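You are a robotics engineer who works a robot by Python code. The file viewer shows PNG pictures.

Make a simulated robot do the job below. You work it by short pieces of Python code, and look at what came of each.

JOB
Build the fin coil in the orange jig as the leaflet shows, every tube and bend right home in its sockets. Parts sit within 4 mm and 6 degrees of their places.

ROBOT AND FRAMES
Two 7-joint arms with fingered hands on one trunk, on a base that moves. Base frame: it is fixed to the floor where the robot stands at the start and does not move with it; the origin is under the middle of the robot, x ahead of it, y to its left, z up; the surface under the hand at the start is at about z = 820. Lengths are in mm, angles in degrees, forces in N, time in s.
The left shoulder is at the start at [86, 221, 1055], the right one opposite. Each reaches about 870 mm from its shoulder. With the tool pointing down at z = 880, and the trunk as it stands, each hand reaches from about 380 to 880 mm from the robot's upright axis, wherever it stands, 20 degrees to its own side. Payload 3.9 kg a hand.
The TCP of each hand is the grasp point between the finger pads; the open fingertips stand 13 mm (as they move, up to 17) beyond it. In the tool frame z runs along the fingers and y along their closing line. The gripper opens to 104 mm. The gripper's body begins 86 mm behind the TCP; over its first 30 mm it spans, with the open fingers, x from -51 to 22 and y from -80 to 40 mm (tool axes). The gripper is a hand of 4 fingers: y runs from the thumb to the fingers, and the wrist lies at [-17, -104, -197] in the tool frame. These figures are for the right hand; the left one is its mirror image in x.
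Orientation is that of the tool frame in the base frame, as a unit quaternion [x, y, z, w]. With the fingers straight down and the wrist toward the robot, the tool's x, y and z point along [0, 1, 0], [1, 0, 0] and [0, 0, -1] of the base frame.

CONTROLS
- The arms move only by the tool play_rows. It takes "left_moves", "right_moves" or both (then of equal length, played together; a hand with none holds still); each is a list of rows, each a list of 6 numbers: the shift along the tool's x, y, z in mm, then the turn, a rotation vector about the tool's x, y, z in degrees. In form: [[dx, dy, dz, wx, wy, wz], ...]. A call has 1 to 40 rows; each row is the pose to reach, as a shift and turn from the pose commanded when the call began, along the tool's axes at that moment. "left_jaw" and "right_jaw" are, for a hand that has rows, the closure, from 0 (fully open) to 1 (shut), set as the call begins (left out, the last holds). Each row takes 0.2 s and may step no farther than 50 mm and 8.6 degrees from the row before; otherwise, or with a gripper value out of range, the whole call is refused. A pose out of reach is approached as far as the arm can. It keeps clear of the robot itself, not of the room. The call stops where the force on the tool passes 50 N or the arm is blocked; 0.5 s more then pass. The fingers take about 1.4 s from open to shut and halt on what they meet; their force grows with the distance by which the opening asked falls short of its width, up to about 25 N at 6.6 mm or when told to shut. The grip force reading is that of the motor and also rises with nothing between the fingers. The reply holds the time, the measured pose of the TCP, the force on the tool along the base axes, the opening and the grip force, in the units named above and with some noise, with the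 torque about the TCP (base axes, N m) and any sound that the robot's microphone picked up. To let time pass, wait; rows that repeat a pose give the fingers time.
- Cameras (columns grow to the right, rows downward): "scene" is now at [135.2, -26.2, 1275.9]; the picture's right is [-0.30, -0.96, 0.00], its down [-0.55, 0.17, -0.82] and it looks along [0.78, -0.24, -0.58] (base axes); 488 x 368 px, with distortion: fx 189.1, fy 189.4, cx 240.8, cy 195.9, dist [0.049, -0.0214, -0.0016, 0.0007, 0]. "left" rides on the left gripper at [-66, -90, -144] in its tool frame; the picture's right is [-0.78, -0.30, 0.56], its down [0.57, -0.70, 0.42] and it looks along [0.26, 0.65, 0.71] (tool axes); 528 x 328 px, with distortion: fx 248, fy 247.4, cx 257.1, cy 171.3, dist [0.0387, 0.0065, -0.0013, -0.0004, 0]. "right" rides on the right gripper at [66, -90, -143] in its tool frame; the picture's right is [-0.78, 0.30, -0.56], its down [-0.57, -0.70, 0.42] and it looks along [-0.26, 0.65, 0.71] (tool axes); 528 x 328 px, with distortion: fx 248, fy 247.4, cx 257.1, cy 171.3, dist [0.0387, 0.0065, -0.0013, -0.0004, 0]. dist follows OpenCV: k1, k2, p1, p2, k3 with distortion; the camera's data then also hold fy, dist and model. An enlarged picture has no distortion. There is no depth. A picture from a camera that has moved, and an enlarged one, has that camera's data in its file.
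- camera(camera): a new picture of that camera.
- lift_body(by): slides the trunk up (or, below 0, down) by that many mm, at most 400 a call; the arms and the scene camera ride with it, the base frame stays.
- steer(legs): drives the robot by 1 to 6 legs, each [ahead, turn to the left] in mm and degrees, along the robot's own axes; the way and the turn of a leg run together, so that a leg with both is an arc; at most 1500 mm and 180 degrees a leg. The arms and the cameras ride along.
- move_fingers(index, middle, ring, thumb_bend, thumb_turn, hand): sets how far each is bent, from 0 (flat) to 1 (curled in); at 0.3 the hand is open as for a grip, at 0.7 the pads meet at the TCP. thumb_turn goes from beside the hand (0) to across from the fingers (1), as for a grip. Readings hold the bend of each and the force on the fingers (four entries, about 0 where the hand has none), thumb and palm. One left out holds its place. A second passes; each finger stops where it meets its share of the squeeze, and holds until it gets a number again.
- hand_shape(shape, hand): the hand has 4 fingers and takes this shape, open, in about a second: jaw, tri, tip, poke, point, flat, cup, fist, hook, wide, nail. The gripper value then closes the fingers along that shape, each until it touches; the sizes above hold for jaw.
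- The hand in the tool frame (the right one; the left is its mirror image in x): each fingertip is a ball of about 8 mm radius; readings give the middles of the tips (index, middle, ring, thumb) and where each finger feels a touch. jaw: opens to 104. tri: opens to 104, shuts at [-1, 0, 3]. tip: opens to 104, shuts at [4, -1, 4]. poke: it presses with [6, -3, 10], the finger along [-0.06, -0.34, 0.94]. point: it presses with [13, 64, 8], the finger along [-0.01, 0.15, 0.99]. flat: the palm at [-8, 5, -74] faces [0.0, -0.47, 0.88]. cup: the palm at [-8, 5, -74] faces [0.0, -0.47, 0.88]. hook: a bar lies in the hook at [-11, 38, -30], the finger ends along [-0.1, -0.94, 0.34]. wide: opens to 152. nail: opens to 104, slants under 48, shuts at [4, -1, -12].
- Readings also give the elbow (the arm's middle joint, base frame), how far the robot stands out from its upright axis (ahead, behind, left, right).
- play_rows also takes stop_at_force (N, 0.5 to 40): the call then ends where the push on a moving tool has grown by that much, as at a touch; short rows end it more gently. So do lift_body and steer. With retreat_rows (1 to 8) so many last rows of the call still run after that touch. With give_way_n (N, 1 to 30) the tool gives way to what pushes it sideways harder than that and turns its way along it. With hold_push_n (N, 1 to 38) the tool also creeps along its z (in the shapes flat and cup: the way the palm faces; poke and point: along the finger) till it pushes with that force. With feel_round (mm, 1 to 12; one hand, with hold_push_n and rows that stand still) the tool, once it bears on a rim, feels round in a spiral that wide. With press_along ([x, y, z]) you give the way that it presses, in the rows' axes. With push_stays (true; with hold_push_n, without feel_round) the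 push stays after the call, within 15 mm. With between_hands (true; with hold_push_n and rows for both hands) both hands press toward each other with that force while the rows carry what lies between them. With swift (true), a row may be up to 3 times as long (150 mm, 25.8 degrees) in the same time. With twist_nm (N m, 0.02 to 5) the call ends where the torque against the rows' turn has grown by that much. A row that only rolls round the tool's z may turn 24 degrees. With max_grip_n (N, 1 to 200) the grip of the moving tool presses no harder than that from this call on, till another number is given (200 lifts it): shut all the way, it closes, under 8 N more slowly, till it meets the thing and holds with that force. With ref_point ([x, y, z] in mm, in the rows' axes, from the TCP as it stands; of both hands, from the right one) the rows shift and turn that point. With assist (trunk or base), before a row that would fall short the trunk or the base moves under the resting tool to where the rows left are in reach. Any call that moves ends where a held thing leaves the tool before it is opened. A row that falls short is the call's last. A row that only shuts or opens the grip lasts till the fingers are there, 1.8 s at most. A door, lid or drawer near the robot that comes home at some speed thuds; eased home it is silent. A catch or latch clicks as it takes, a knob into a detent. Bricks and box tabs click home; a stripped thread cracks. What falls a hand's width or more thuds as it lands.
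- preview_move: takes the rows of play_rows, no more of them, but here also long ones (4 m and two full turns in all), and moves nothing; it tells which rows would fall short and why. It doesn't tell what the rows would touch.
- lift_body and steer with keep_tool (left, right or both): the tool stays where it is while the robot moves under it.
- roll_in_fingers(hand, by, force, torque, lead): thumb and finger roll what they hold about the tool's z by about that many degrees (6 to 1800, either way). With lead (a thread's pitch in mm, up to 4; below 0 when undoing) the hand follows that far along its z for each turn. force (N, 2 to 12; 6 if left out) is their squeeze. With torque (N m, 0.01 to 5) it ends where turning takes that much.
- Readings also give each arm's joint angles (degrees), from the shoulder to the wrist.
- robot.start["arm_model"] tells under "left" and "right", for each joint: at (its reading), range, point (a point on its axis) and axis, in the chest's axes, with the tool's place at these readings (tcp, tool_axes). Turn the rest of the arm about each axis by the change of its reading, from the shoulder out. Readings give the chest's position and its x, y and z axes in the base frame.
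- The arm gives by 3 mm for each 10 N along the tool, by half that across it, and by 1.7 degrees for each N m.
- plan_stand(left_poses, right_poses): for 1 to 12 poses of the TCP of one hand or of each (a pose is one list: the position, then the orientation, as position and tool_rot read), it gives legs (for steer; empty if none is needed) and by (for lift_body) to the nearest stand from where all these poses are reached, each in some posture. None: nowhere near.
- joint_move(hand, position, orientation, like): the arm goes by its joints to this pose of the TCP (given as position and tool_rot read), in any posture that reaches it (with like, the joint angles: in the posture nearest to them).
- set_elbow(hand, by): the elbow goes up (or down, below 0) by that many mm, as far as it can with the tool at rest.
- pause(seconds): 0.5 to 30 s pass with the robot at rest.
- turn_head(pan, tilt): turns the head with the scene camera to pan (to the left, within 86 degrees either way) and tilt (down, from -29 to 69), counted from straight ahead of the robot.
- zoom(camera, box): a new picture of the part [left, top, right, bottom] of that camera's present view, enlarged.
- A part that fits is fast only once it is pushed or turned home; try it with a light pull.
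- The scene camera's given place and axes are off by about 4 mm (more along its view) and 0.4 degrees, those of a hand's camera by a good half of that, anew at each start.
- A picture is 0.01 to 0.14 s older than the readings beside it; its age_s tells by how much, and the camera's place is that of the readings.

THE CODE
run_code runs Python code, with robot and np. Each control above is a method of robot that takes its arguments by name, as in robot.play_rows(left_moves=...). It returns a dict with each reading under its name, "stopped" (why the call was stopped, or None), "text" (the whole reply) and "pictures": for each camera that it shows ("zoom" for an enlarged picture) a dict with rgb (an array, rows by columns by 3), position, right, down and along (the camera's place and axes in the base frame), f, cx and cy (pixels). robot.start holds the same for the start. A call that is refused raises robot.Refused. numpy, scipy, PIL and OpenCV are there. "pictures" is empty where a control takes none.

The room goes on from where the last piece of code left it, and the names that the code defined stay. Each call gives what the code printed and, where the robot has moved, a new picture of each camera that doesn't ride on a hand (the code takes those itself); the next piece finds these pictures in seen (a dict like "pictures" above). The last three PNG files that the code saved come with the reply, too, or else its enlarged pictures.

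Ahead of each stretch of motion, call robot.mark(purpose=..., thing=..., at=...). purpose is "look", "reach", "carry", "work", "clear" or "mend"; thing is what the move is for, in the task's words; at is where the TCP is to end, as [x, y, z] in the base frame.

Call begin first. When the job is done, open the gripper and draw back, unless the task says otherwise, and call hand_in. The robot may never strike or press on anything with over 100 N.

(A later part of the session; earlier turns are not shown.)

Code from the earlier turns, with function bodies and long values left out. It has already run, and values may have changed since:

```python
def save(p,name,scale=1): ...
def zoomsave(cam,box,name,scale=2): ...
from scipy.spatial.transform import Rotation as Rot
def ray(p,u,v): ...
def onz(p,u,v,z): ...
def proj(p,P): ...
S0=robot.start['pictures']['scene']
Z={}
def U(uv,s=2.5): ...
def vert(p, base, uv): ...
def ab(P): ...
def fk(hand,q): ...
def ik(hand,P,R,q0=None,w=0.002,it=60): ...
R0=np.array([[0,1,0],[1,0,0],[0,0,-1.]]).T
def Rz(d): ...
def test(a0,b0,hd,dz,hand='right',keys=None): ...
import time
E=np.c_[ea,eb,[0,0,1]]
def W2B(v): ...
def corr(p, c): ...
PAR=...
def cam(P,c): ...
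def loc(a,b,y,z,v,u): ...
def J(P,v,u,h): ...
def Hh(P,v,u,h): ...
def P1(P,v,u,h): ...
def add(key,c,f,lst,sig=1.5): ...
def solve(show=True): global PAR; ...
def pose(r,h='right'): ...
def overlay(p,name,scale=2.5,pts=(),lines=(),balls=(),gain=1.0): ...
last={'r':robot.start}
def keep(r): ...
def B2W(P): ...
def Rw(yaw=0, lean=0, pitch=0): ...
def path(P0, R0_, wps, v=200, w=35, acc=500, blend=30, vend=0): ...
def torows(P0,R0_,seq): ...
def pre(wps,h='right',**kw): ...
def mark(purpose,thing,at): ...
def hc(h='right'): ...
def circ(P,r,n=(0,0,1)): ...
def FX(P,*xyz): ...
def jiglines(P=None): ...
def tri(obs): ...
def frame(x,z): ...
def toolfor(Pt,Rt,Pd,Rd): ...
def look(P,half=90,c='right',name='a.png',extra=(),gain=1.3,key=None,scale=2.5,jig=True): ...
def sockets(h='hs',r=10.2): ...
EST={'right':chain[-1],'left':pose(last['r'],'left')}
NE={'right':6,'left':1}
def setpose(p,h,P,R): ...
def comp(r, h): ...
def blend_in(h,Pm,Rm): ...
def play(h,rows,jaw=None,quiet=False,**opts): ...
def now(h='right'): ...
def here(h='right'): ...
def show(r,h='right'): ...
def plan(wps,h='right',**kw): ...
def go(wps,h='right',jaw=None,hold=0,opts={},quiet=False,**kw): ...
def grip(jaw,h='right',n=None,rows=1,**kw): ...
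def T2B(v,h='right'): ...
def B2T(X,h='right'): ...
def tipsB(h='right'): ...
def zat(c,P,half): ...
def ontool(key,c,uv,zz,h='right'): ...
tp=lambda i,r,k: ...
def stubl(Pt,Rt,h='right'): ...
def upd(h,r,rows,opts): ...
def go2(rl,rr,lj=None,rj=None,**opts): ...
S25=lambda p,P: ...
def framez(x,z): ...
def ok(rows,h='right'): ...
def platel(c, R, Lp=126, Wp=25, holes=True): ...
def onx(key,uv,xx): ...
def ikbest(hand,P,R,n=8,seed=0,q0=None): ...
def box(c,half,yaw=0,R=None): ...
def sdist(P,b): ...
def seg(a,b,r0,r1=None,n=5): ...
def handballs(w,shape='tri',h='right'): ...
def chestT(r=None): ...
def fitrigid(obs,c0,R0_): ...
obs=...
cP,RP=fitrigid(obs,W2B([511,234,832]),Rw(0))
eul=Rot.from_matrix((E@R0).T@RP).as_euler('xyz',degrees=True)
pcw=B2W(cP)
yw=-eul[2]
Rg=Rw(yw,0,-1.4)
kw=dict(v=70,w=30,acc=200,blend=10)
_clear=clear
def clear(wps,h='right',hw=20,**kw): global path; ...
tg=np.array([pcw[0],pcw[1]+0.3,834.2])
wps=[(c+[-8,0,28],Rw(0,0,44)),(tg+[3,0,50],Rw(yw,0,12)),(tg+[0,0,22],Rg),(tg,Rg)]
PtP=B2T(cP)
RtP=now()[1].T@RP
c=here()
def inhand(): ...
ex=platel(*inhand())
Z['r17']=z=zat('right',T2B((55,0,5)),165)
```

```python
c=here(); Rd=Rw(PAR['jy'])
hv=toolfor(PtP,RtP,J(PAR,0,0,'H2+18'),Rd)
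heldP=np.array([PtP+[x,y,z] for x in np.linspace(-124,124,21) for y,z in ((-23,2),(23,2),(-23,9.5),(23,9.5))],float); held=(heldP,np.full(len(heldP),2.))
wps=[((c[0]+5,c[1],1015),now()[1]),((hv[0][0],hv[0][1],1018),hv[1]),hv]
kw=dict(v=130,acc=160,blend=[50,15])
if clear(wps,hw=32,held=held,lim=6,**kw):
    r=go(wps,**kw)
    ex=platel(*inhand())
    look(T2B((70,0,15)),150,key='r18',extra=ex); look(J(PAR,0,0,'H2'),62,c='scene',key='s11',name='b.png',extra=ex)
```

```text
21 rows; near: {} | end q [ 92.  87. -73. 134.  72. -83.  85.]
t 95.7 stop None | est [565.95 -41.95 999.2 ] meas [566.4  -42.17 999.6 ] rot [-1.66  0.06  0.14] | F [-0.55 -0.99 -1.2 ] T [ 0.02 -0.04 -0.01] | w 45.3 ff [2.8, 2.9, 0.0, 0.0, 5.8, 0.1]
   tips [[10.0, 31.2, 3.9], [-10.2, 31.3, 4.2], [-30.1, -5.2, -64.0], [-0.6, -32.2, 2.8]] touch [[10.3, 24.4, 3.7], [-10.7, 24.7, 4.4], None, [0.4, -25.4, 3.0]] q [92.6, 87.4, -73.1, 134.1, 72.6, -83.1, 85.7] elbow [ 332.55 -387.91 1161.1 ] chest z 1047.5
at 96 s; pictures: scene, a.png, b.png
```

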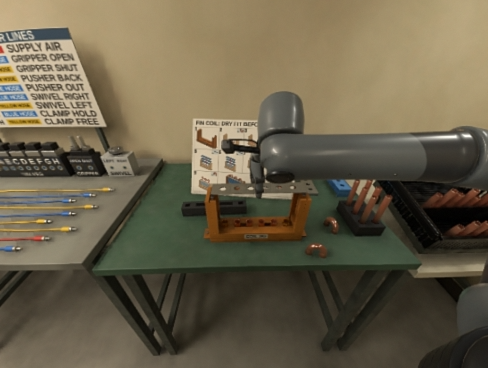

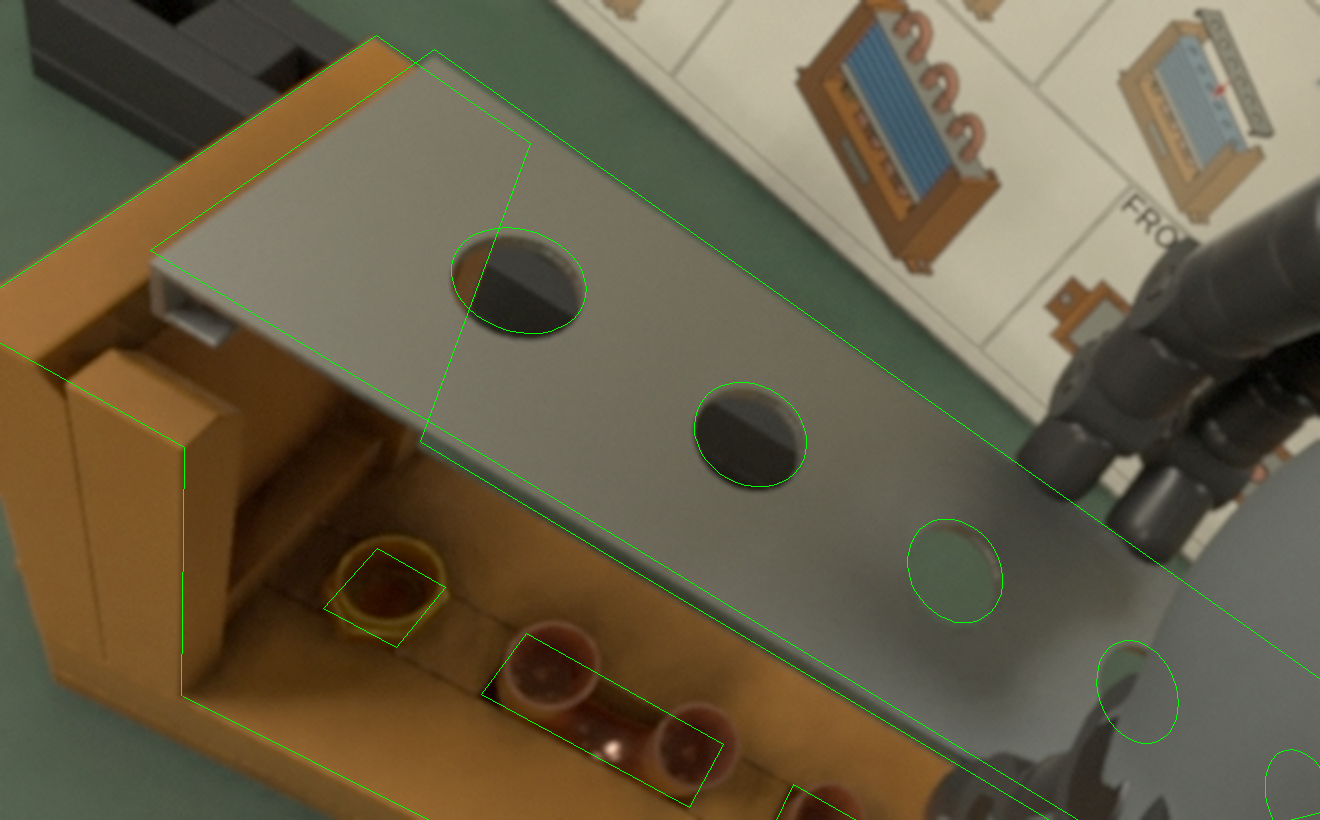

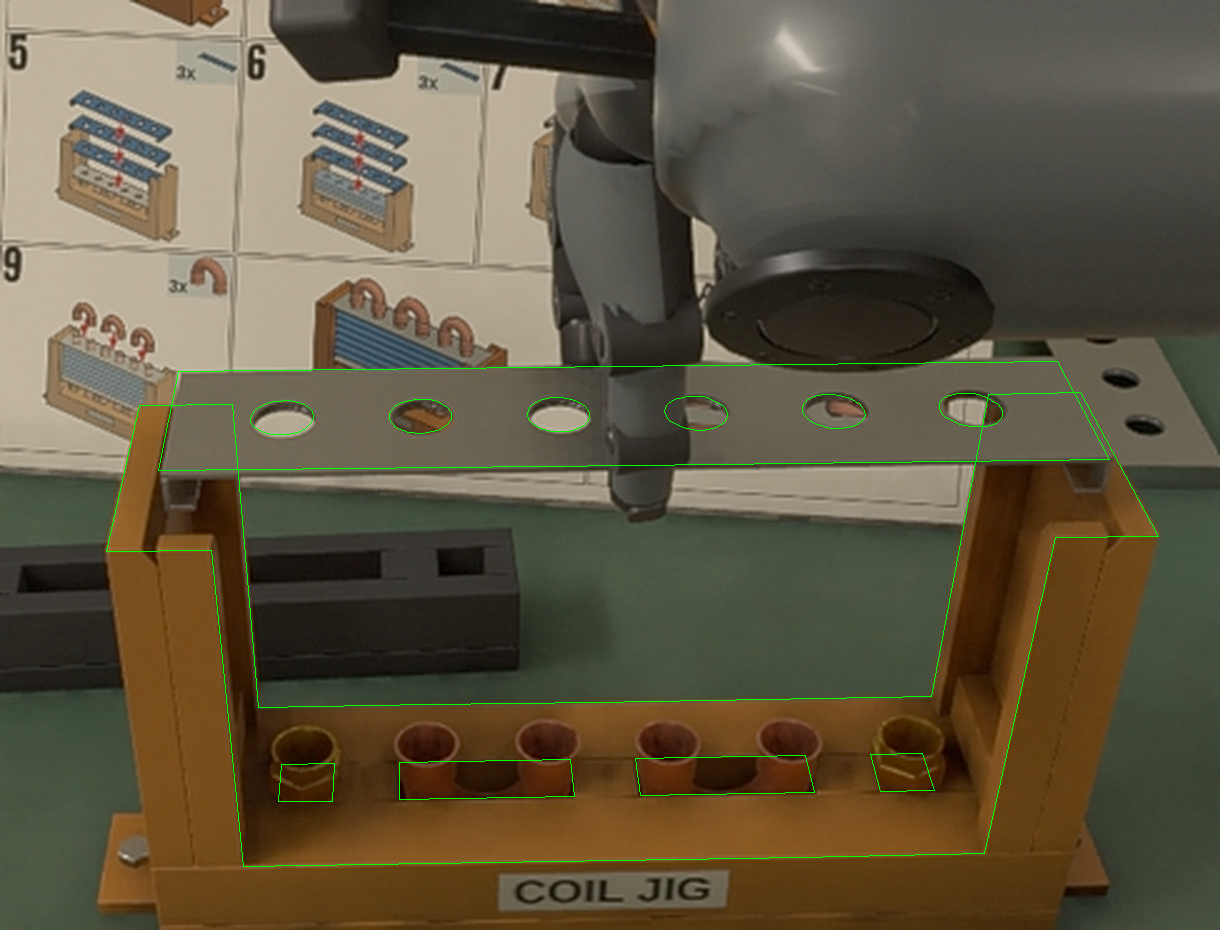

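```python
pc=corr(Z['jigR'],cam(PAR,'scene')); o,d=ray(pc,*U((678,487))); o=B2W(o); d=B2W(d); X=o+d*((PAR['jb']-PAR['wi'])-o[1])/d[1]; print('ledge',X); zl=X[2]
w1=toolfor(PtP,RtP,J(PAR,0,0,'H2+10'),Rd); w2=toolfor(PtP,RtP,W2B([PAR['ja'],PAR['jb'],zl+11.5-1.5]),Rd)
if clear([w1,w2],hw=32,lim=6):
    mark('carry','lower end plate',w2[0])
    r=go([w1,w2],v=40,blend=0,opts=dict(stop_at_force=3)); print(w2[0])
    ex=platel(*inhand())
    look(T2B((70,0,5)),150,key='r19',extra=ex); look(J(PAR,0,0,'hs+30'),62,c='scene',key='s12',name='b.png',extra=ex)
```

```text
ledge [ 590.01 -168.57  877.64]
5 rows; near: {} | end q [ 81.  85. -82. 137.  54. -76.  94.]
t 97.8 stop stopped in row 6 (right hand): the held thing left the tool; the commanded pose is now the measured one | est [564.48 -41.38 965.62] meas [563.83 -41.54 965.2 ] rot [-1.78  0.15 -0.14] | F [ 0.1   0.76 -0.2 ] T [-0.03  0.02 -0.01] | w 25.8 ff [0.1, 0.1, 0.1, 0.0, 0.1, 0.1]
   tips [[9.4, 19.7, 3.8], [-11.1, 21.1, 4.0], [-29.6, -6.8, -54.2], [0.0, -21.2, 2.8]] touch None q [88.6, 87.3, -74.9, 136.1, 67.5, -80.6, 88.0] elbow [ 334.02 -389.05 1148.  ] chest z 1047.5
   >> stopped in row 6 (right hand): the held thing left the tool; the commanded pose is now the measured one
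[565.93 -41.55 891.01]
at 98 s; pictures: scene, a.png, b.png
```

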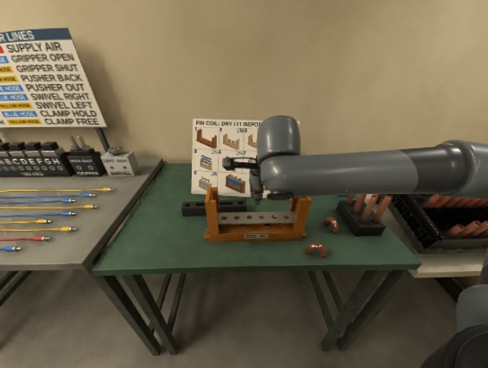

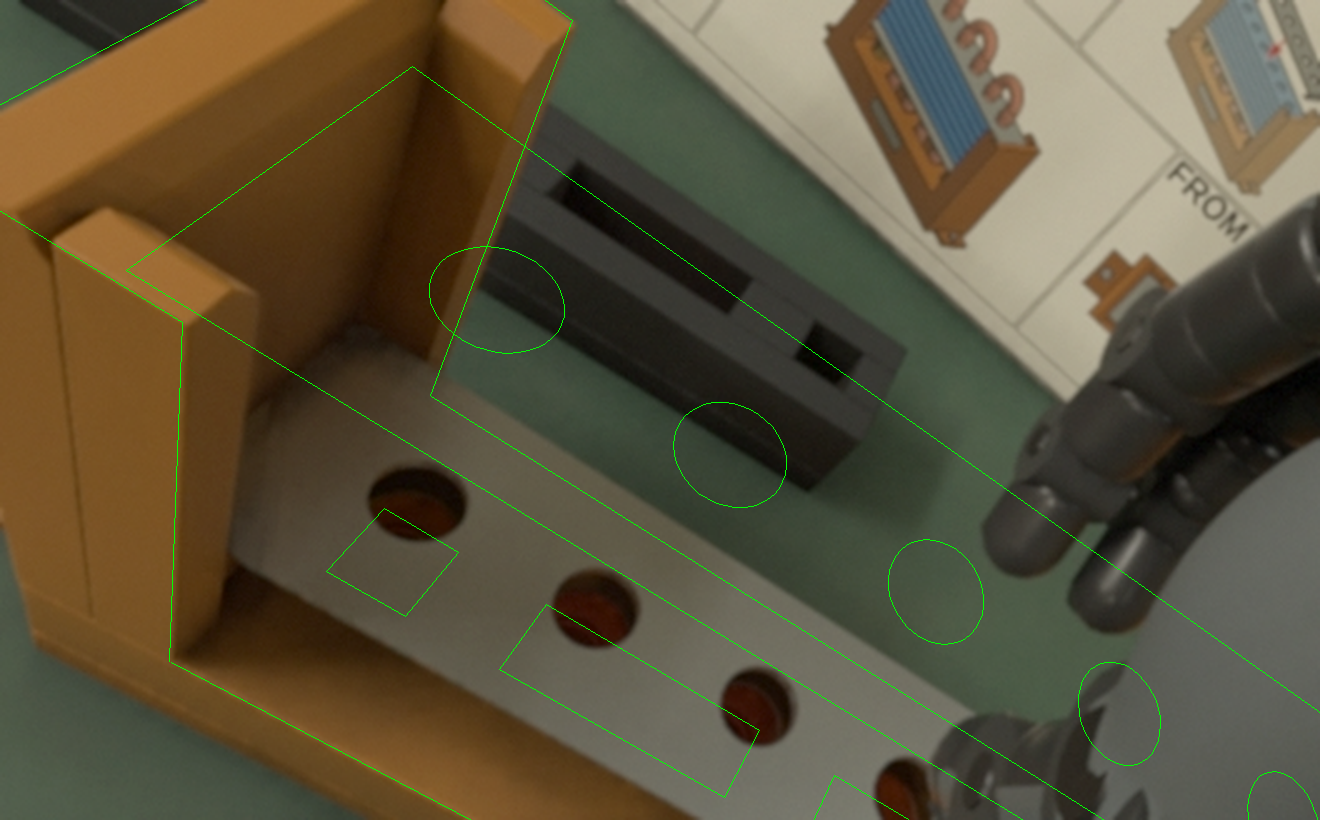

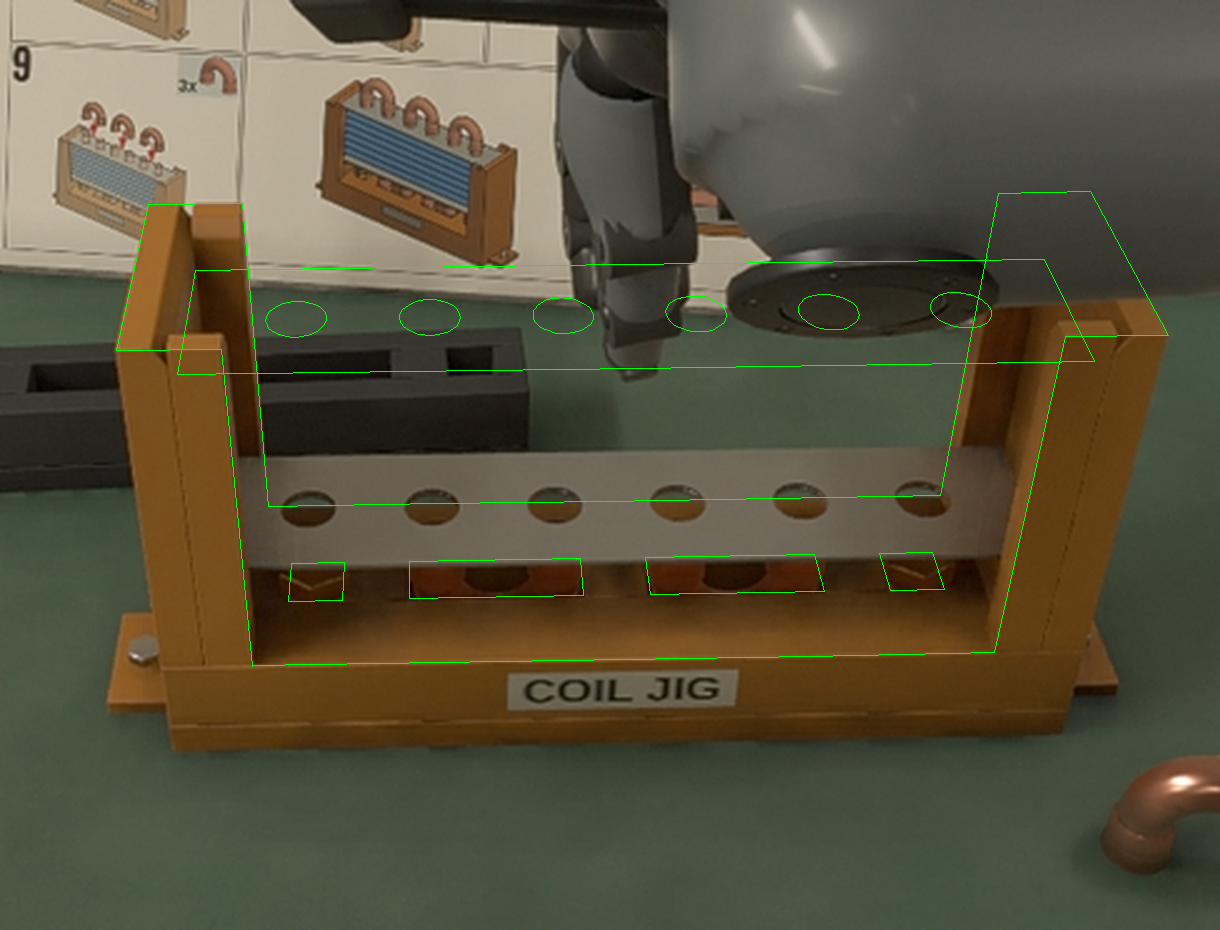

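```python
obs=[('s12','scene',uv,(x,0,0)) for uv,x in (((308,509),95),((432,507),57),((555,505),19),((678,503),-19),((801,501),-57),((923,499),-95))]+[('r19','right',uv,(x,0,0)) for uv,x in (((418,503),95),((595,608),57),((758,706),19))]
cs,Rs=fitrigid(obs+[('s12','scene',(620,450.5),(0,25,0)),('s12','scene',(617,562),(0,-25,0))],J(PAR,0,0,67.5),Rd)
print(B2W(cs)-[PAR['ja'],PAR['jb'],0],Rot.from_matrix((E@R0).T@Rs).as_euler('xyz',degrees=True))
ex=platel(cs,Rs)
look(J(PAR,0,0,'hs+10'),45,c='scene',name='b.png',extra=ex+sockets(),gain=1.7,jig=False);
```

```text
rms px 2.4822428732550517
[ -0.91   0.79 889.55] [-1.36 -1.35  1.25]
at 99 s; pictures: b.png
```

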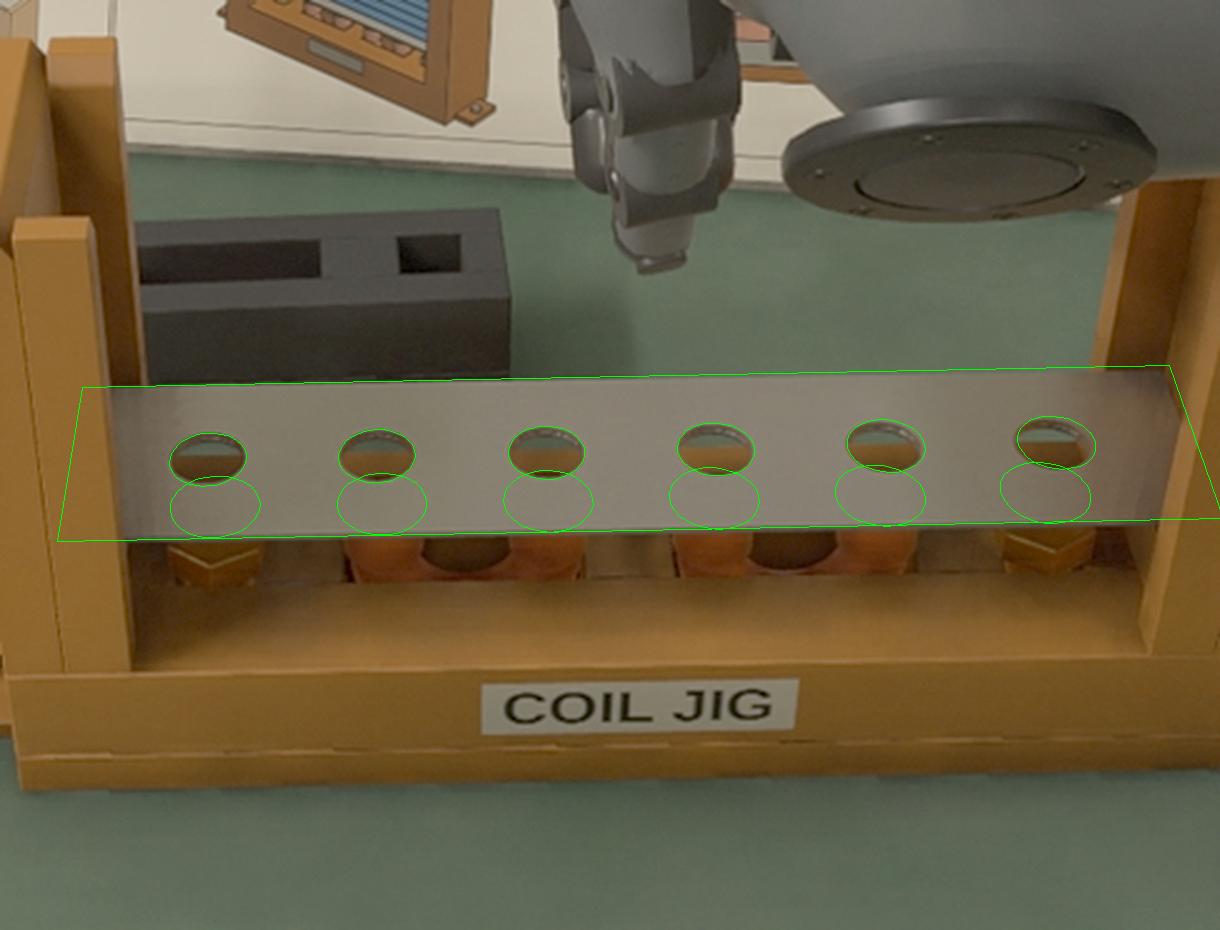

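```python
pc=corr(Z['s12'],cam(PAR,'scene')); pr=corr(Z['r19'],cam(PAR,'right'))
jc=np.array([PAR['ja'],PAR['jb'],0])
for uv in ((308,509),(432,507),(555,505),(678,503),(801,501),(923,499)): print(B2W(onz(pc,*U(uv),889.1))-jc)
for uv in ((418,503),(595,608),(758,706)): print('r',B2W(onz(pr,*U(uv),889.1))-jc)
print('rail foot',B2W(onz(pr,*U((174,660)),858.2))-jc)
ex=platel(W2B(jc+[0,0,889.1]),Rd)
look(J(PAR,0,-95,'hs+10'),24,c='scene',name='b.png',extra=ex,gain=1.7,scale=2);
```

```text
[ -0.04  95.79 889.1 ]
[ -0.08  57.66 889.1 ]
[ -0.12  19.75 889.1 ]
[ -0.15 -18.24 889.1 ]
[ -0.19 -56.31 889.1 ]
[ -0.21 -94.16 889.1 ]
r [ -0.33  94.95 889.1 ]
r [ -0.15  57.77 889.1 ]
r [ -0.21  20.09 889.1 ]
rail foot [-35.09 112.03 858.2 ]
at 99 s; pictures: b.png
```

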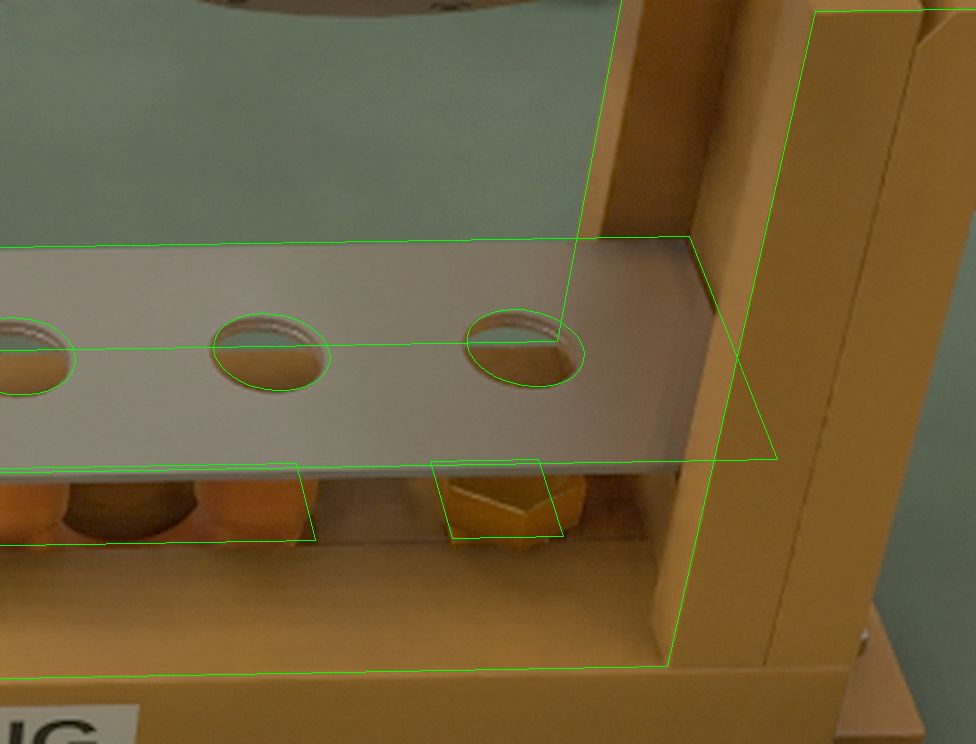

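```python
def PQ(a,b,z,yaw,lean=0,pitch=0): return [float(x) for x in np.r_[W2B([a,b,z]),Rot.from_matrix(Rw(yaw,lean,pitch)).as_quat()]]
pc=corr(Z['fins'],cam(PAR,'scene'))
FIN=[B2W(onz(pc,*U(uv),855.5)) for uv in [(831,517),(770,444),(715,376),(663,313),(616,254),(571,199)]]; print(np.mean(FIN,0),FIN[0],FIN[-1])
PL2=[B2W(onz(pc,*U(uv),832.2)) for uv in [(344,572),(306,498),(270,430),(238,367),(208,308),(180,252)]]; print(np.mean(PL2,0),PL2[0],PL2[-1])
print('bend3',B2W(onz(pc,*U((385,358)),820.8)),B2W(onz(pc,*U((372,297)),820.8)))
base=[PQ(886,-420,834,89),PQ(899,-300,834,88),PQ(567,-42,900,0),PQ(567,-42,1030,0)]
for name,ps in (('fins',base),('+bend3',base+[PQ(970,-367,862,88)]),('all',base+[PQ(970,-367,862,88),PQ(567,-118,1030,0),PQ(567,-137,1110,30),PQ(565,-418,950,60),PQ(584,-294,860,106),PQ(480,-210,860,-20)])):
    r=robot.plan_stand(right_poses=ps); print(name,r['text'])
```

```text
[ 887.42 -420.05  855.5 ] [ 792.36 -418.46  855.5 ] [ 982.61 -421.96  855.5 ]
[ 899.52 -300.16  832.2 ] [ 804.4  -296.62  832.2 ] [ 994.64 -304.    832.2 ]
bend3 [ 943.02 -356.59  820.8 ] [ 983.4  -365.79  820.8 ]
fins legs: [[0.0, -45.0], [318.2, 0.0], [0.0, 45.0]]
by: 0.0
+bend3 legs: [[0.0, -53.1], [375.0, 0.0], [0.0, 68.1]]
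by: 0.0
all legs: [[0.0, -78.7], [382.4, 0.0], [0.0, 108.7]]
by: -100.0
at 99 s; pictures: scene
```

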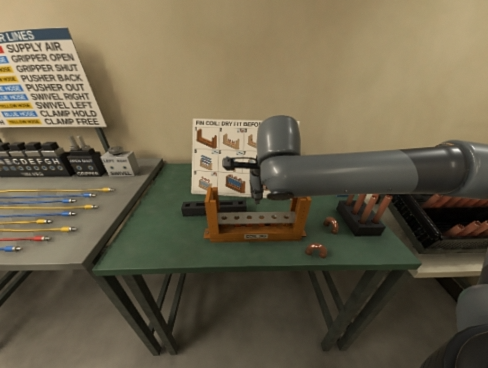

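```python
def margin(a0,b0,hd,dz,a,b,z,yaw,lean=0):
    P=Rz(-hd)@np.array([a-a0,b-b0,z-1047-dz]); R=Rz(yaw-hd)@R0@Rot.from_euler('y',-lean,degrees=True).as_matrix()
    wr=P+R@np.array([-17,-104,-197]); hs=P+R@np.array([-17,-150,-258]); d=np.linalg.norm(wr-[90,-218,17])
    if d>640 or d<200: return -50
    best=-40
    for s in ([70,70,-65,115,60,-80,85-(yaw-hd)*.9],[50,100,-45,135,70,-60,70-(yaw-hd)*.9]):
        q,e,pts,mg=ik('right',P,R,s,it=30)
        if e<1: best=max(best,mg)
        if best>15: break
    return min(best,(min(np.hypot(*wr[:2]),np.hypot(*hs[:2]))-205)/2)
TT=dict(fin=[(887,-420,834,89)],pl2=[(899,-300,834,88)],b3=[(963,-361,862,77)],jlo=[(567,-42,900,0)],jhi=[(567,-42,1030,0)],bR=[(567,-118,1050,0)],bL=[(567,34,1030,0)],
  tR=[(567,-137,1115,y) for y in (0,35)],tRl=[(567,-137,990,y) for y in (0,35)],tube=[(565,-418,950,y) for y in (60,100,130)],b2=[(584,-294,862,106)],b1=[(480,-210,862,y) for y in (-20,160)])
t0_=time.time()
for a0,b0,hd,dz in [(220,-200,15,0),(220,-200,15,100),(200,-280,25,0),(200,-280,25,100),(180,-350,40,0),(180,-350,40,100),(180,-350,45,-100),(230,-150,15,0),(230,-150,15,100),(230,-260,15,60)]:
    print((a0,b0,hd,dz),' '.join(f"{k}:{max(margin(a0,b0,hd,dz,*p) for p in v):.0f}" for k,v in TT.items()))
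print(time.time()-t0_)
```

```text
(220, -200, 15, 0) fin:39 pl2:45 b3:40 jlo:7 jhi:13 bR:1 bL:16 tR:3 tRl:-40 tube:6 b2:-40 b1:-40
(220, -200, 15, 100) fin:44 pl2:52 b3:47 jlo:10 jhi:7 bR:-40 bL:17 tR:-40 tRl:-40 tube:2 b2:-40 b1:-40
(200, -280, 25, 0) fin:38 pl2:50 b3:46 jlo:15 jhi:15 bR:10 bL:15 tR:10 tRl:1 tube:1 b2:-40 b1:-40
(200, -280, 25, 100) fin:41 pl2:53 b3:52 jlo:13 jhi:16 bR:3 bL:16 tR:3 tRl:-40 tube:-40 b2:-40 b1:1
(180, -350, 40, 0) fin:23 pl2:43 b3:42 jlo:14 jhi:12 bR:10 bL:13 tR:10 tRl:5 tube:-40 b2:-40 b1:0
(180, -350, 40, 100) fin:24 pl2:45 b3:42 jlo:13 jhi:14 bR:6 bL:15 tR:6 tRl:1 tube:-40 b2:-40 b1:2
(180, -350, 45, -100) fin:21 pl2:34 b3:37 jlo:12 jhi:7 bR:3 bL:8 tR:8 tRl:5 tube:-40 b2:-40 b1:2
(230, -150, 15, 0) fin:37 pl2:44 b3:38 jlo:-40 jhi:1 bR:-40 bL:16 tR:-9 tRl:-40 tube:8 b2:-40 b1:-40
(230, -150, 15, 100) fin:40 pl2:50 b3:45 jlo:1 jhi:-40 bR:-40 bL:12 tR:-40 tRl:-40 tube:4 b2:-40 b1:-40
(230, -260, 15, 60) fin:47 pl2:52 b3:49 jlo:14 jhi:17 bR:6 bL:17 tR:5 tRl:-40 tube:-40 b2:-40 b1:0
4.9167938232421875
at 99 s; pictures: none, as the robot has not moved
```

```python
pc=corr(S0,cam(PAR,'scene'))
for uv in ((325,348),(343,347),(157,354),(174,353)): print(B2W(onz(pc,*uv,0)))
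for uv in ((385,275),(405,275)): 
    o,d=ray(pc,*uv); o=B2W(o); d=B2W(d); print(o+d*(470-o[0])/d[0])
pc=corr(zat('scene',W2B([620,-650,900]),70),cam(PAR,'scene'))
print(B2W(onz(corr(Z['crate'],cam(PAR,'scene')),*U((735,340)),960)))
cl=here('left'); c=here()
wl=[(cl+[0,0,125],Rw(70,0,-25))]; print(ok(plan(wl,'left'),'left'))
wr=[((c[0],c[1],1030),Rw(0)),((585,-150,1110),Rw(10))]; print(clear(wr,hw=20,blend=40))
for st_ in [(205,-215,18,0),(205,-215,18,50),(190,-230,20,0)]:
    print(st_,' '.join(f"{k}:{max(margin(*st_,*p) for p in v):.0f}" for k,v in TT.items()))
```

```text
[ 502.35 -447.83    0.  ]
[ 505.15 -546.57    0.  ]
[496.8  451.78   0.  ]
[498.48 362.85   0.  ]
[ 470.   -438.42  731.16]
[ 470.   -500.42  729.58]
[ 569.79 -556.06  960.  ]
True
7 rows; near: {} | end q [ 97. 102. -65. 121.  94. -82.  50.]
True
(205, -215, 18, 0) fin:40 pl2:45 b3:40 jlo:9 jhi:15 bR:3 bL:16 tR:8 tRl:-40 tube:6 b2:-40 b1:-40
(205, -215, 18, 50) fin:42 pl2:49 b3:44 jlo:9 jhi:11 bR:-40 bL:17 tR:2 tRl:-40 tube:4 b2:-40 b1:-40
(190, -230, 20, 0) fin:40 pl2:45 b3:40 jlo:12 jhi:16 bR:6 bL:16 tR:11 tRl:-40 tube:7 b2:-40 b1:-40
at 99 s; pictures: scene, 272_zoom.png
```

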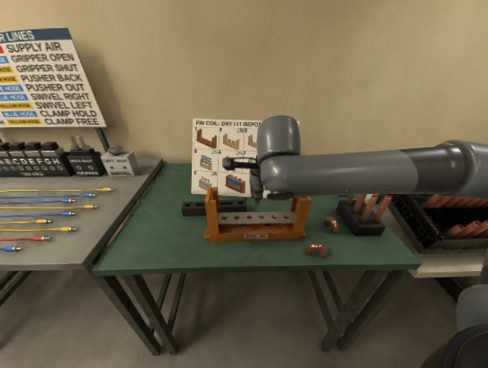

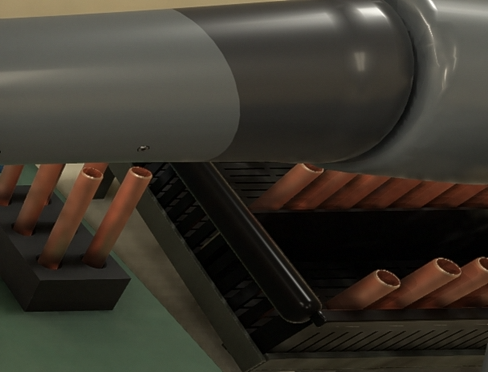

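```python
wr=[((c[0],c[1],1025),Rw(0)),((575,-150,1115),Rw(40))]
if clear(wr,hw=20,blend=40):
    mark('clear','lower end plate',wr[-1][0])
    r=go2(plan(wl,'left',v=150,acc=250),plan(wr,blend=40,v=170,acc=300),rj=0.35)
    def rob(r=None):
        x,y,h=(r or last['r'])['robot x, y, heading']; return np.array([x,y,0.]),h
    def drive(legs,**kw):
        c0,R0c=chestT(); r=keep(robot.steer(legs=legs,**kw)); c1,R1c=chestT(); D=R1c@R0c.T
        for h in ('left','right'):
            P,R=EST[h]; EST[h]=(c1+D@(P-c0),Rot.from_matrix(D@R).as_matrix()); NE[h]=2; blend_in(h,*pose(r,h))
        show(r); p_,h_=rob(); print('robot',B2W(p_),h_+15.75,'chest',B2W(c1)); return r
    mark('reach','fin stack',(760,-335,1115))
    r=drive([[0,-66.2],[298,0],[0,70.4]])
```

```text
10 rows; near: {} | end q [ 96. 105. -63. 115. 113. -74.  14.]
t 101.3 stop None | est [ 191.29  635.56 1124.81] meas [ 190.29  635.8  1125.  ] rot [-21.75  15.31 -68.94] | F [-0.07 -0.12  0.2 ] T [-0.    0.01 -0.03] | w 28.5 ff [0.0, 0.1, 0.0, 0.1, 0.0, 0.0]
   tips [[-9.8, 22.4, 3.7], [10.2, 22.0, 4.0], [29.7, -7.9, -54.4], [-0.1, -23.3, 3.3]] touch None q [-30.5, 74.5, 67.3, 134.9, 46.1, -102.0, 57.3] elbow [-136.65  487.2  1016.  ] chest z 1050.0
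t 101.3 stop None | est [ 575.16 -149.86 1115.59] meas [ 575.25 -149.81 1117.5 ] rot [  0.01   0.1  -39.95] | F [-0.12  0.07  0.6 ] T [-0.    0.01  0.04] | w 68.4 ff [0.0, 0.0, 0.0, 0.1, 0.0, 0.0]
   tips [[11.4, 40.5, 4.2], [-10.0, 40.6, 3.3], [-29.6, -6.8, -54.2], [0.0, -42.0, 2.8]] touch None q [93.6, 104.7, -59.8, 115.2, 112.7, -74.1, 14.3] elbow [ 254.04 -435.19 1171.4 ] chest z 1050.0
t 110.3 stop stopped in leg 2: the robot was blocked (the scanner: something stands in an arm's way); the commanded pose is now the measured one | est [ 229.9  -760.25 1115.44] meas [ 229.99 -758.55 1115.9 ] rot [-0.04  0.2  26.71] | F [-0.05  0.19  0.  ] T [ 0.01  0.04 -0.02] | w 68.4 ff [0.0, 0.0, 0.0, 0.0, 0.1, 0.1]
   tips [[11.4, 40.5, 4.2], [-10.0, 40.6, 3.3], [-29.6, -6.8, -54.2], [0.0, -42.0, 2.8]] touch None q [93.5, 104.8, -59.7, 115.4, 112.6, -74.1, 14.4] elbow [-158.77 -580.68 1172.  ] chest z 1049.7
   >> stops so far: 1
   >> stopped in leg 2: the robot was blocked (the scanner: something stands in an arm's way); the commanded pose is now the measured one
robot [ 140.23 -171.58    0.  ] -51.05 chest [ 139.38 -173.38 1049.7 ]
at 110 s; pictures: scene
```

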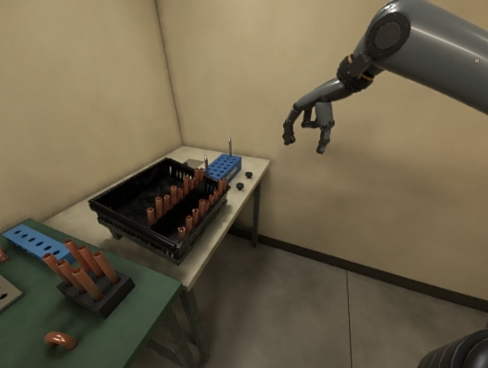

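```python
print(B2W(now('left')[0]),B2W(last['r']['left_elbow']))
p=robot.camera(camera='left')['pictures']['left']; overlay(p,'a.png',2.2,gain=1.3); print(B2W(p['position']),B2W(p['along']))
z=robot.zoom(camera='scene',box=[0,120,280,330])['pictures']['zoom']; overlay(z,'b.png',2.2,gain=1.4)
for st_ in [(203,-190,20,0),(195,-185,28,0),(175,-182,20,0),(140,-172,20,0)]:
    print(st_,' '.join(f"{k}:{max(margin(*st_,*p) for p in v):.0f}" for k,v in TT.items()))
```

```text
[ 798.94  -96.19 1124.62] [ 534.49  142.5  1012.5 ]
[ 661.71 -171.25 1216.9 ] [ 0.87  0.32 -0.38]
(203, -190, 20, 0) fin:37 pl2:45 b3:39 jlo:2 jhi:9 bR:-40 bL:16 tR:5 tRl:-40 tube:8 b2:-40 b1:-40
(195, -185, 28, 0) fin:24 pl2:38 b3:42 jlo:-40 jhi:3 bR:-40 bL:14 tR:0 tRl:-40 tube:-40 b2:-40 b1:-40
(175, -182, 20, 0) fin:34 pl2:41 b3:34 jlo:3 jhi:10 bR:-40 bL:16 tR:6 tRl:-40 tube:9 b2:1 b1:-40
(140, -172, 20, 0) fin:26 pl2:35 b3:-50 jlo:5 jhi:11 bR:2 bL:16 tR:8 tRl:-40 tube:11 b2:9 b1:3
at 110 s; pictures: a.png, b.png
```

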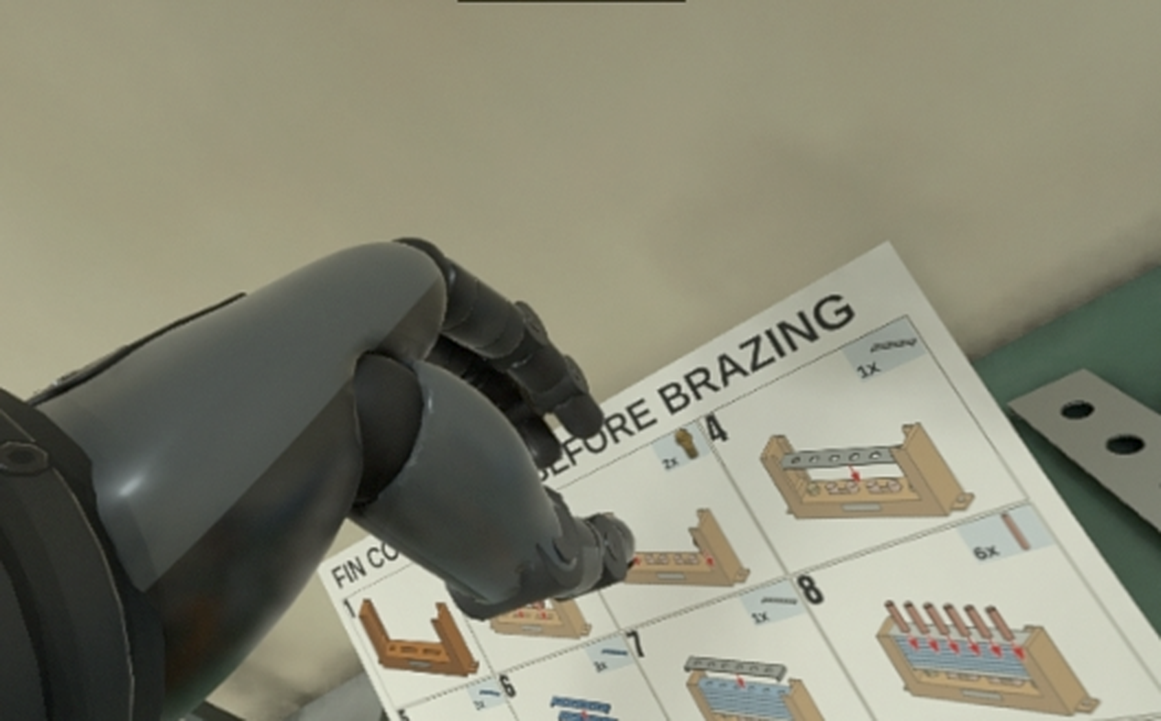

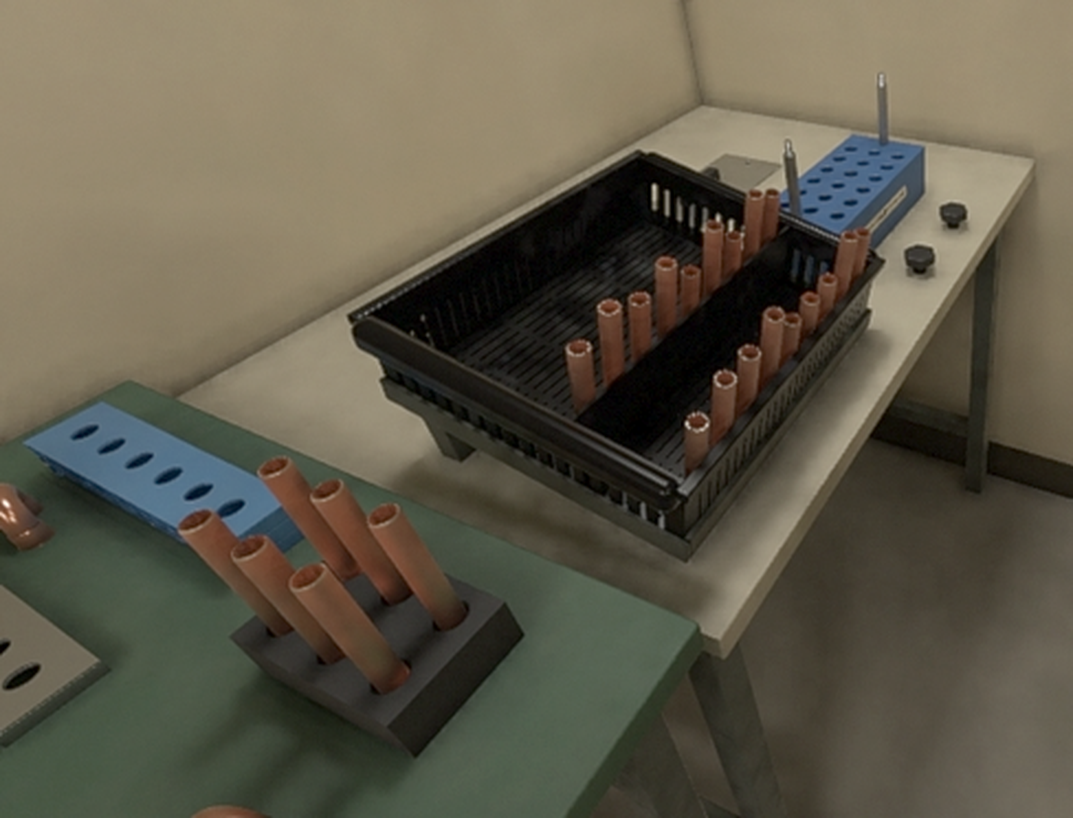

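```python
print(' '.join(f"{k}:{max(margin(160,-179,13,0,*p) for p in v):.0f}" for k,v in TT.items()))
mark('reach','fin stack',(735,-355,1115))
r=drive([[22,64]])
```

```text
fin:28 pl2:35 b3:-50 jlo:10 jhi:15 bR:5 bL:17 tR:11 tRl:-40 tube:12 b2:8 b1:5
t 113.8 stop None | est [ 727.62 -352.74 1115.44] meas [ 727.48 -352.91 1115.4 ] rot [  0.08   0.15 -37.49] | F [0.29 0.81 0.3 ] T [ 0.01 -0.01 -0.01] | w 68.4 ff [0.0, 0.0, 0.1, 0.0, 0.1, 0.0]
   tips [[11.4, 40.5, 4.2], [-10.0, 40.6, 3.3], [-29.6, -6.8, -54.2], [0.0, -42.0, 2.8]] touch None q [93.4, 104.7, -59.6, 115.3, 112.6, -74.1, 14.4] elbow [ 395.51 -621.49 1170.3 ] chest z 1049.6
   >> stops so far: 1
robot [ 157.8  -181.59    0.  ] 13.05 chest [ 159.97 -178.59 1049.6 ]
at 114 s; pictures: scene
```

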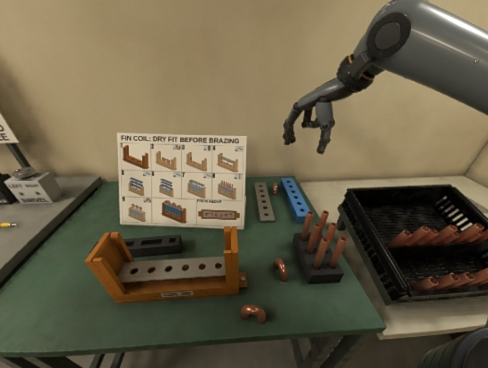

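```python
ex=platel(W2B(jc+[0,.7,889.1]),Rd)
look(J(PAR,0,0,80),88,c='scene',name='a.png',key='s13',extra=ex);
Z['s14']=z=robot.zoom(camera='scene',box=[240,168,320,228])['pictures']['zoom']; overlay(z,'b.png',2.5,gain=1.3)
p=robot.camera(camera='right')['pictures']['right']; overlay(p,'c.png',2,gain=1.3)
```

```text
at 114 s; pictures: a.png, b.png, c.png
```

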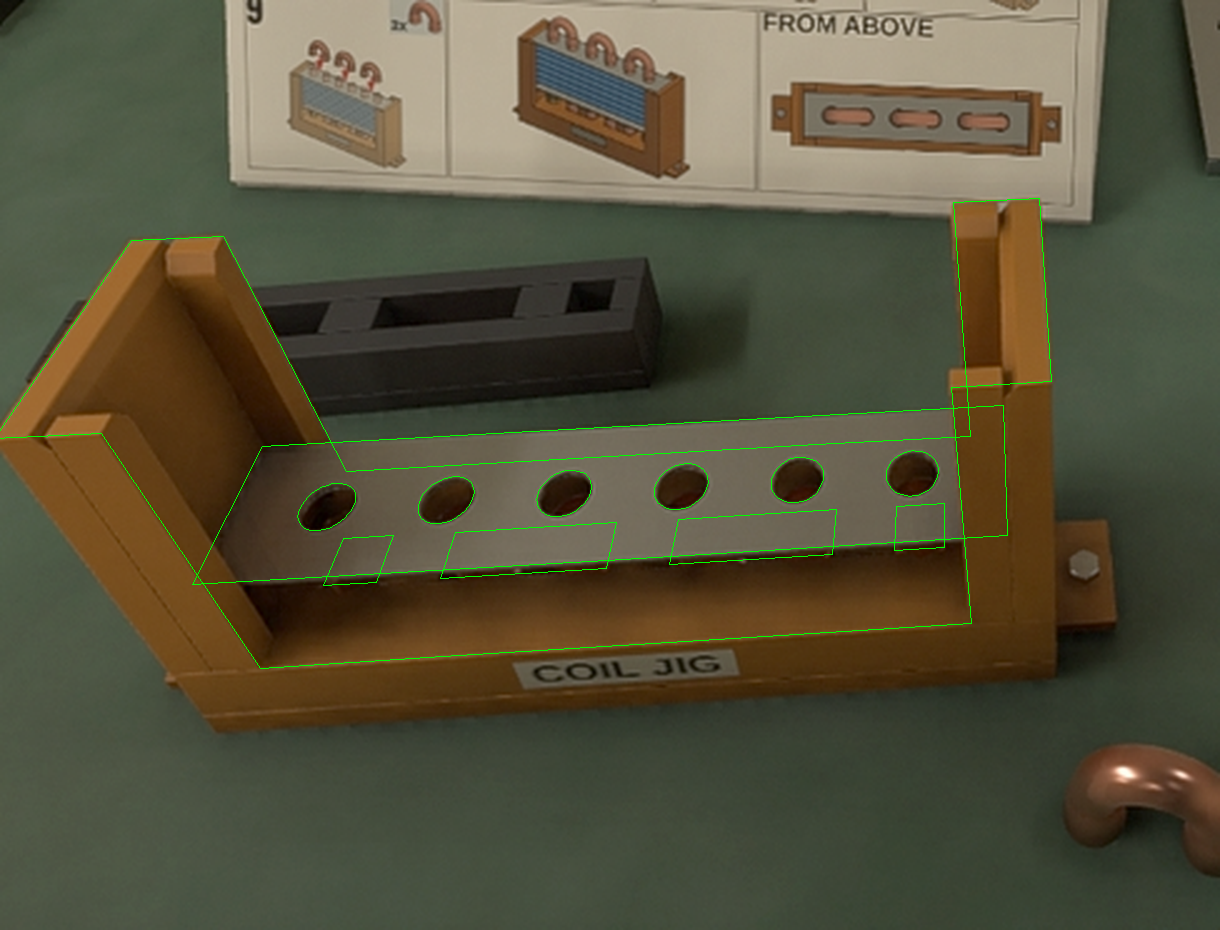

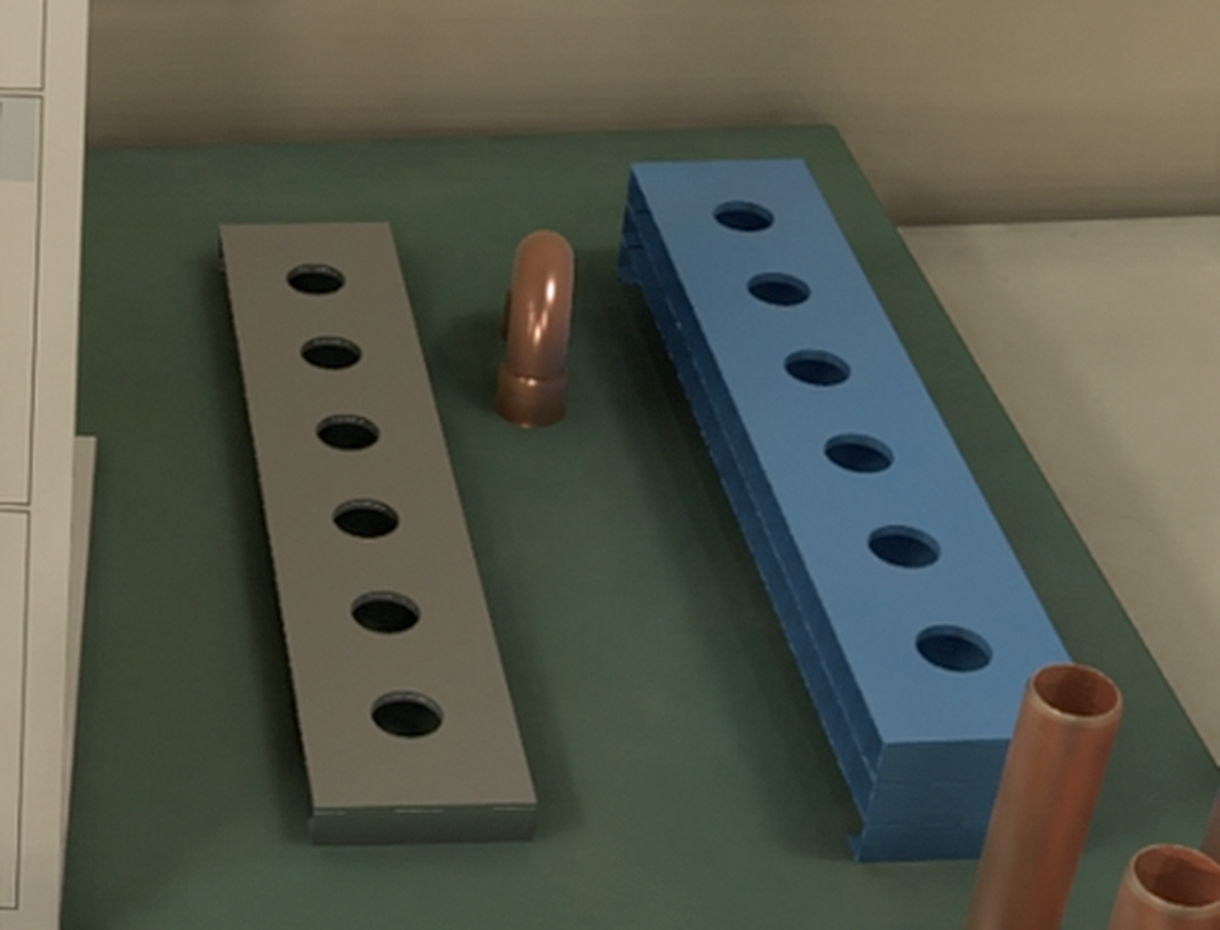

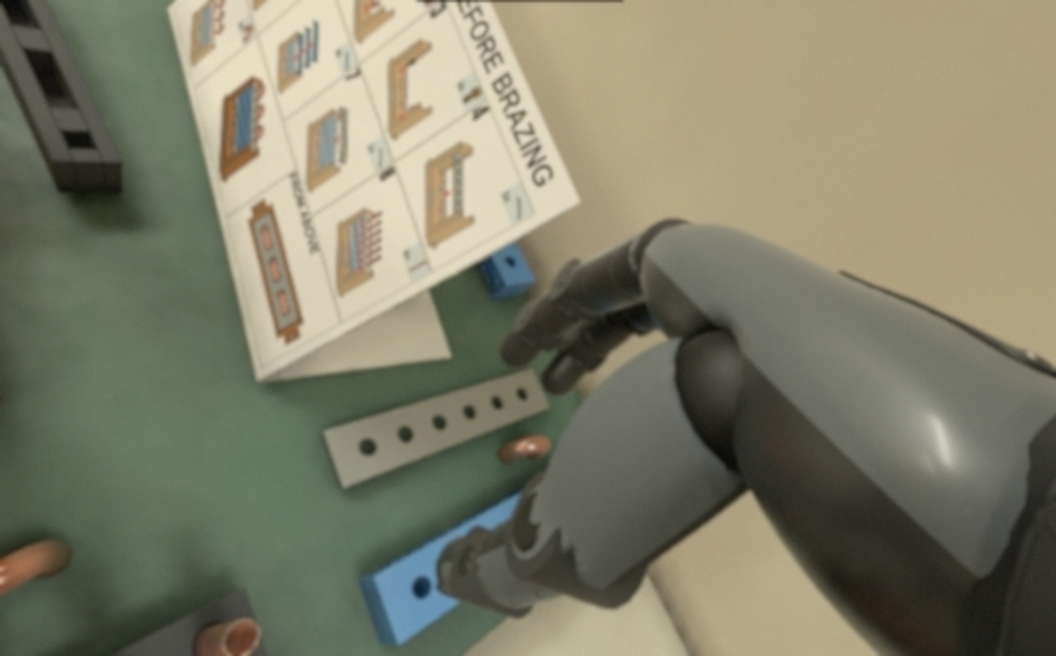

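```python
z=robot.zoom(camera='right',box=[200,90,310,190])['pictures']['zoom']; Z['r20']=z=setpose(z,'right',*now()); overlay(z,'a.png',2.5,gain=1.3)
z=robot.zoom(camera='right',box=[70,0,330,210])['pictures']['zoom']; Z['r21']=z=setpose(z,'right',*now()); overlay(z,'b.png',2.5,gain=1.2)
Z['s15']=z=robot.zoom(camera='scene',box=[105,120,265,240])['pictures']['zoom']; overlay(z,'c.png',2.5,gain=1.2)
```

```text
at 114 s; pictures: a.png, b.png, c.png
```

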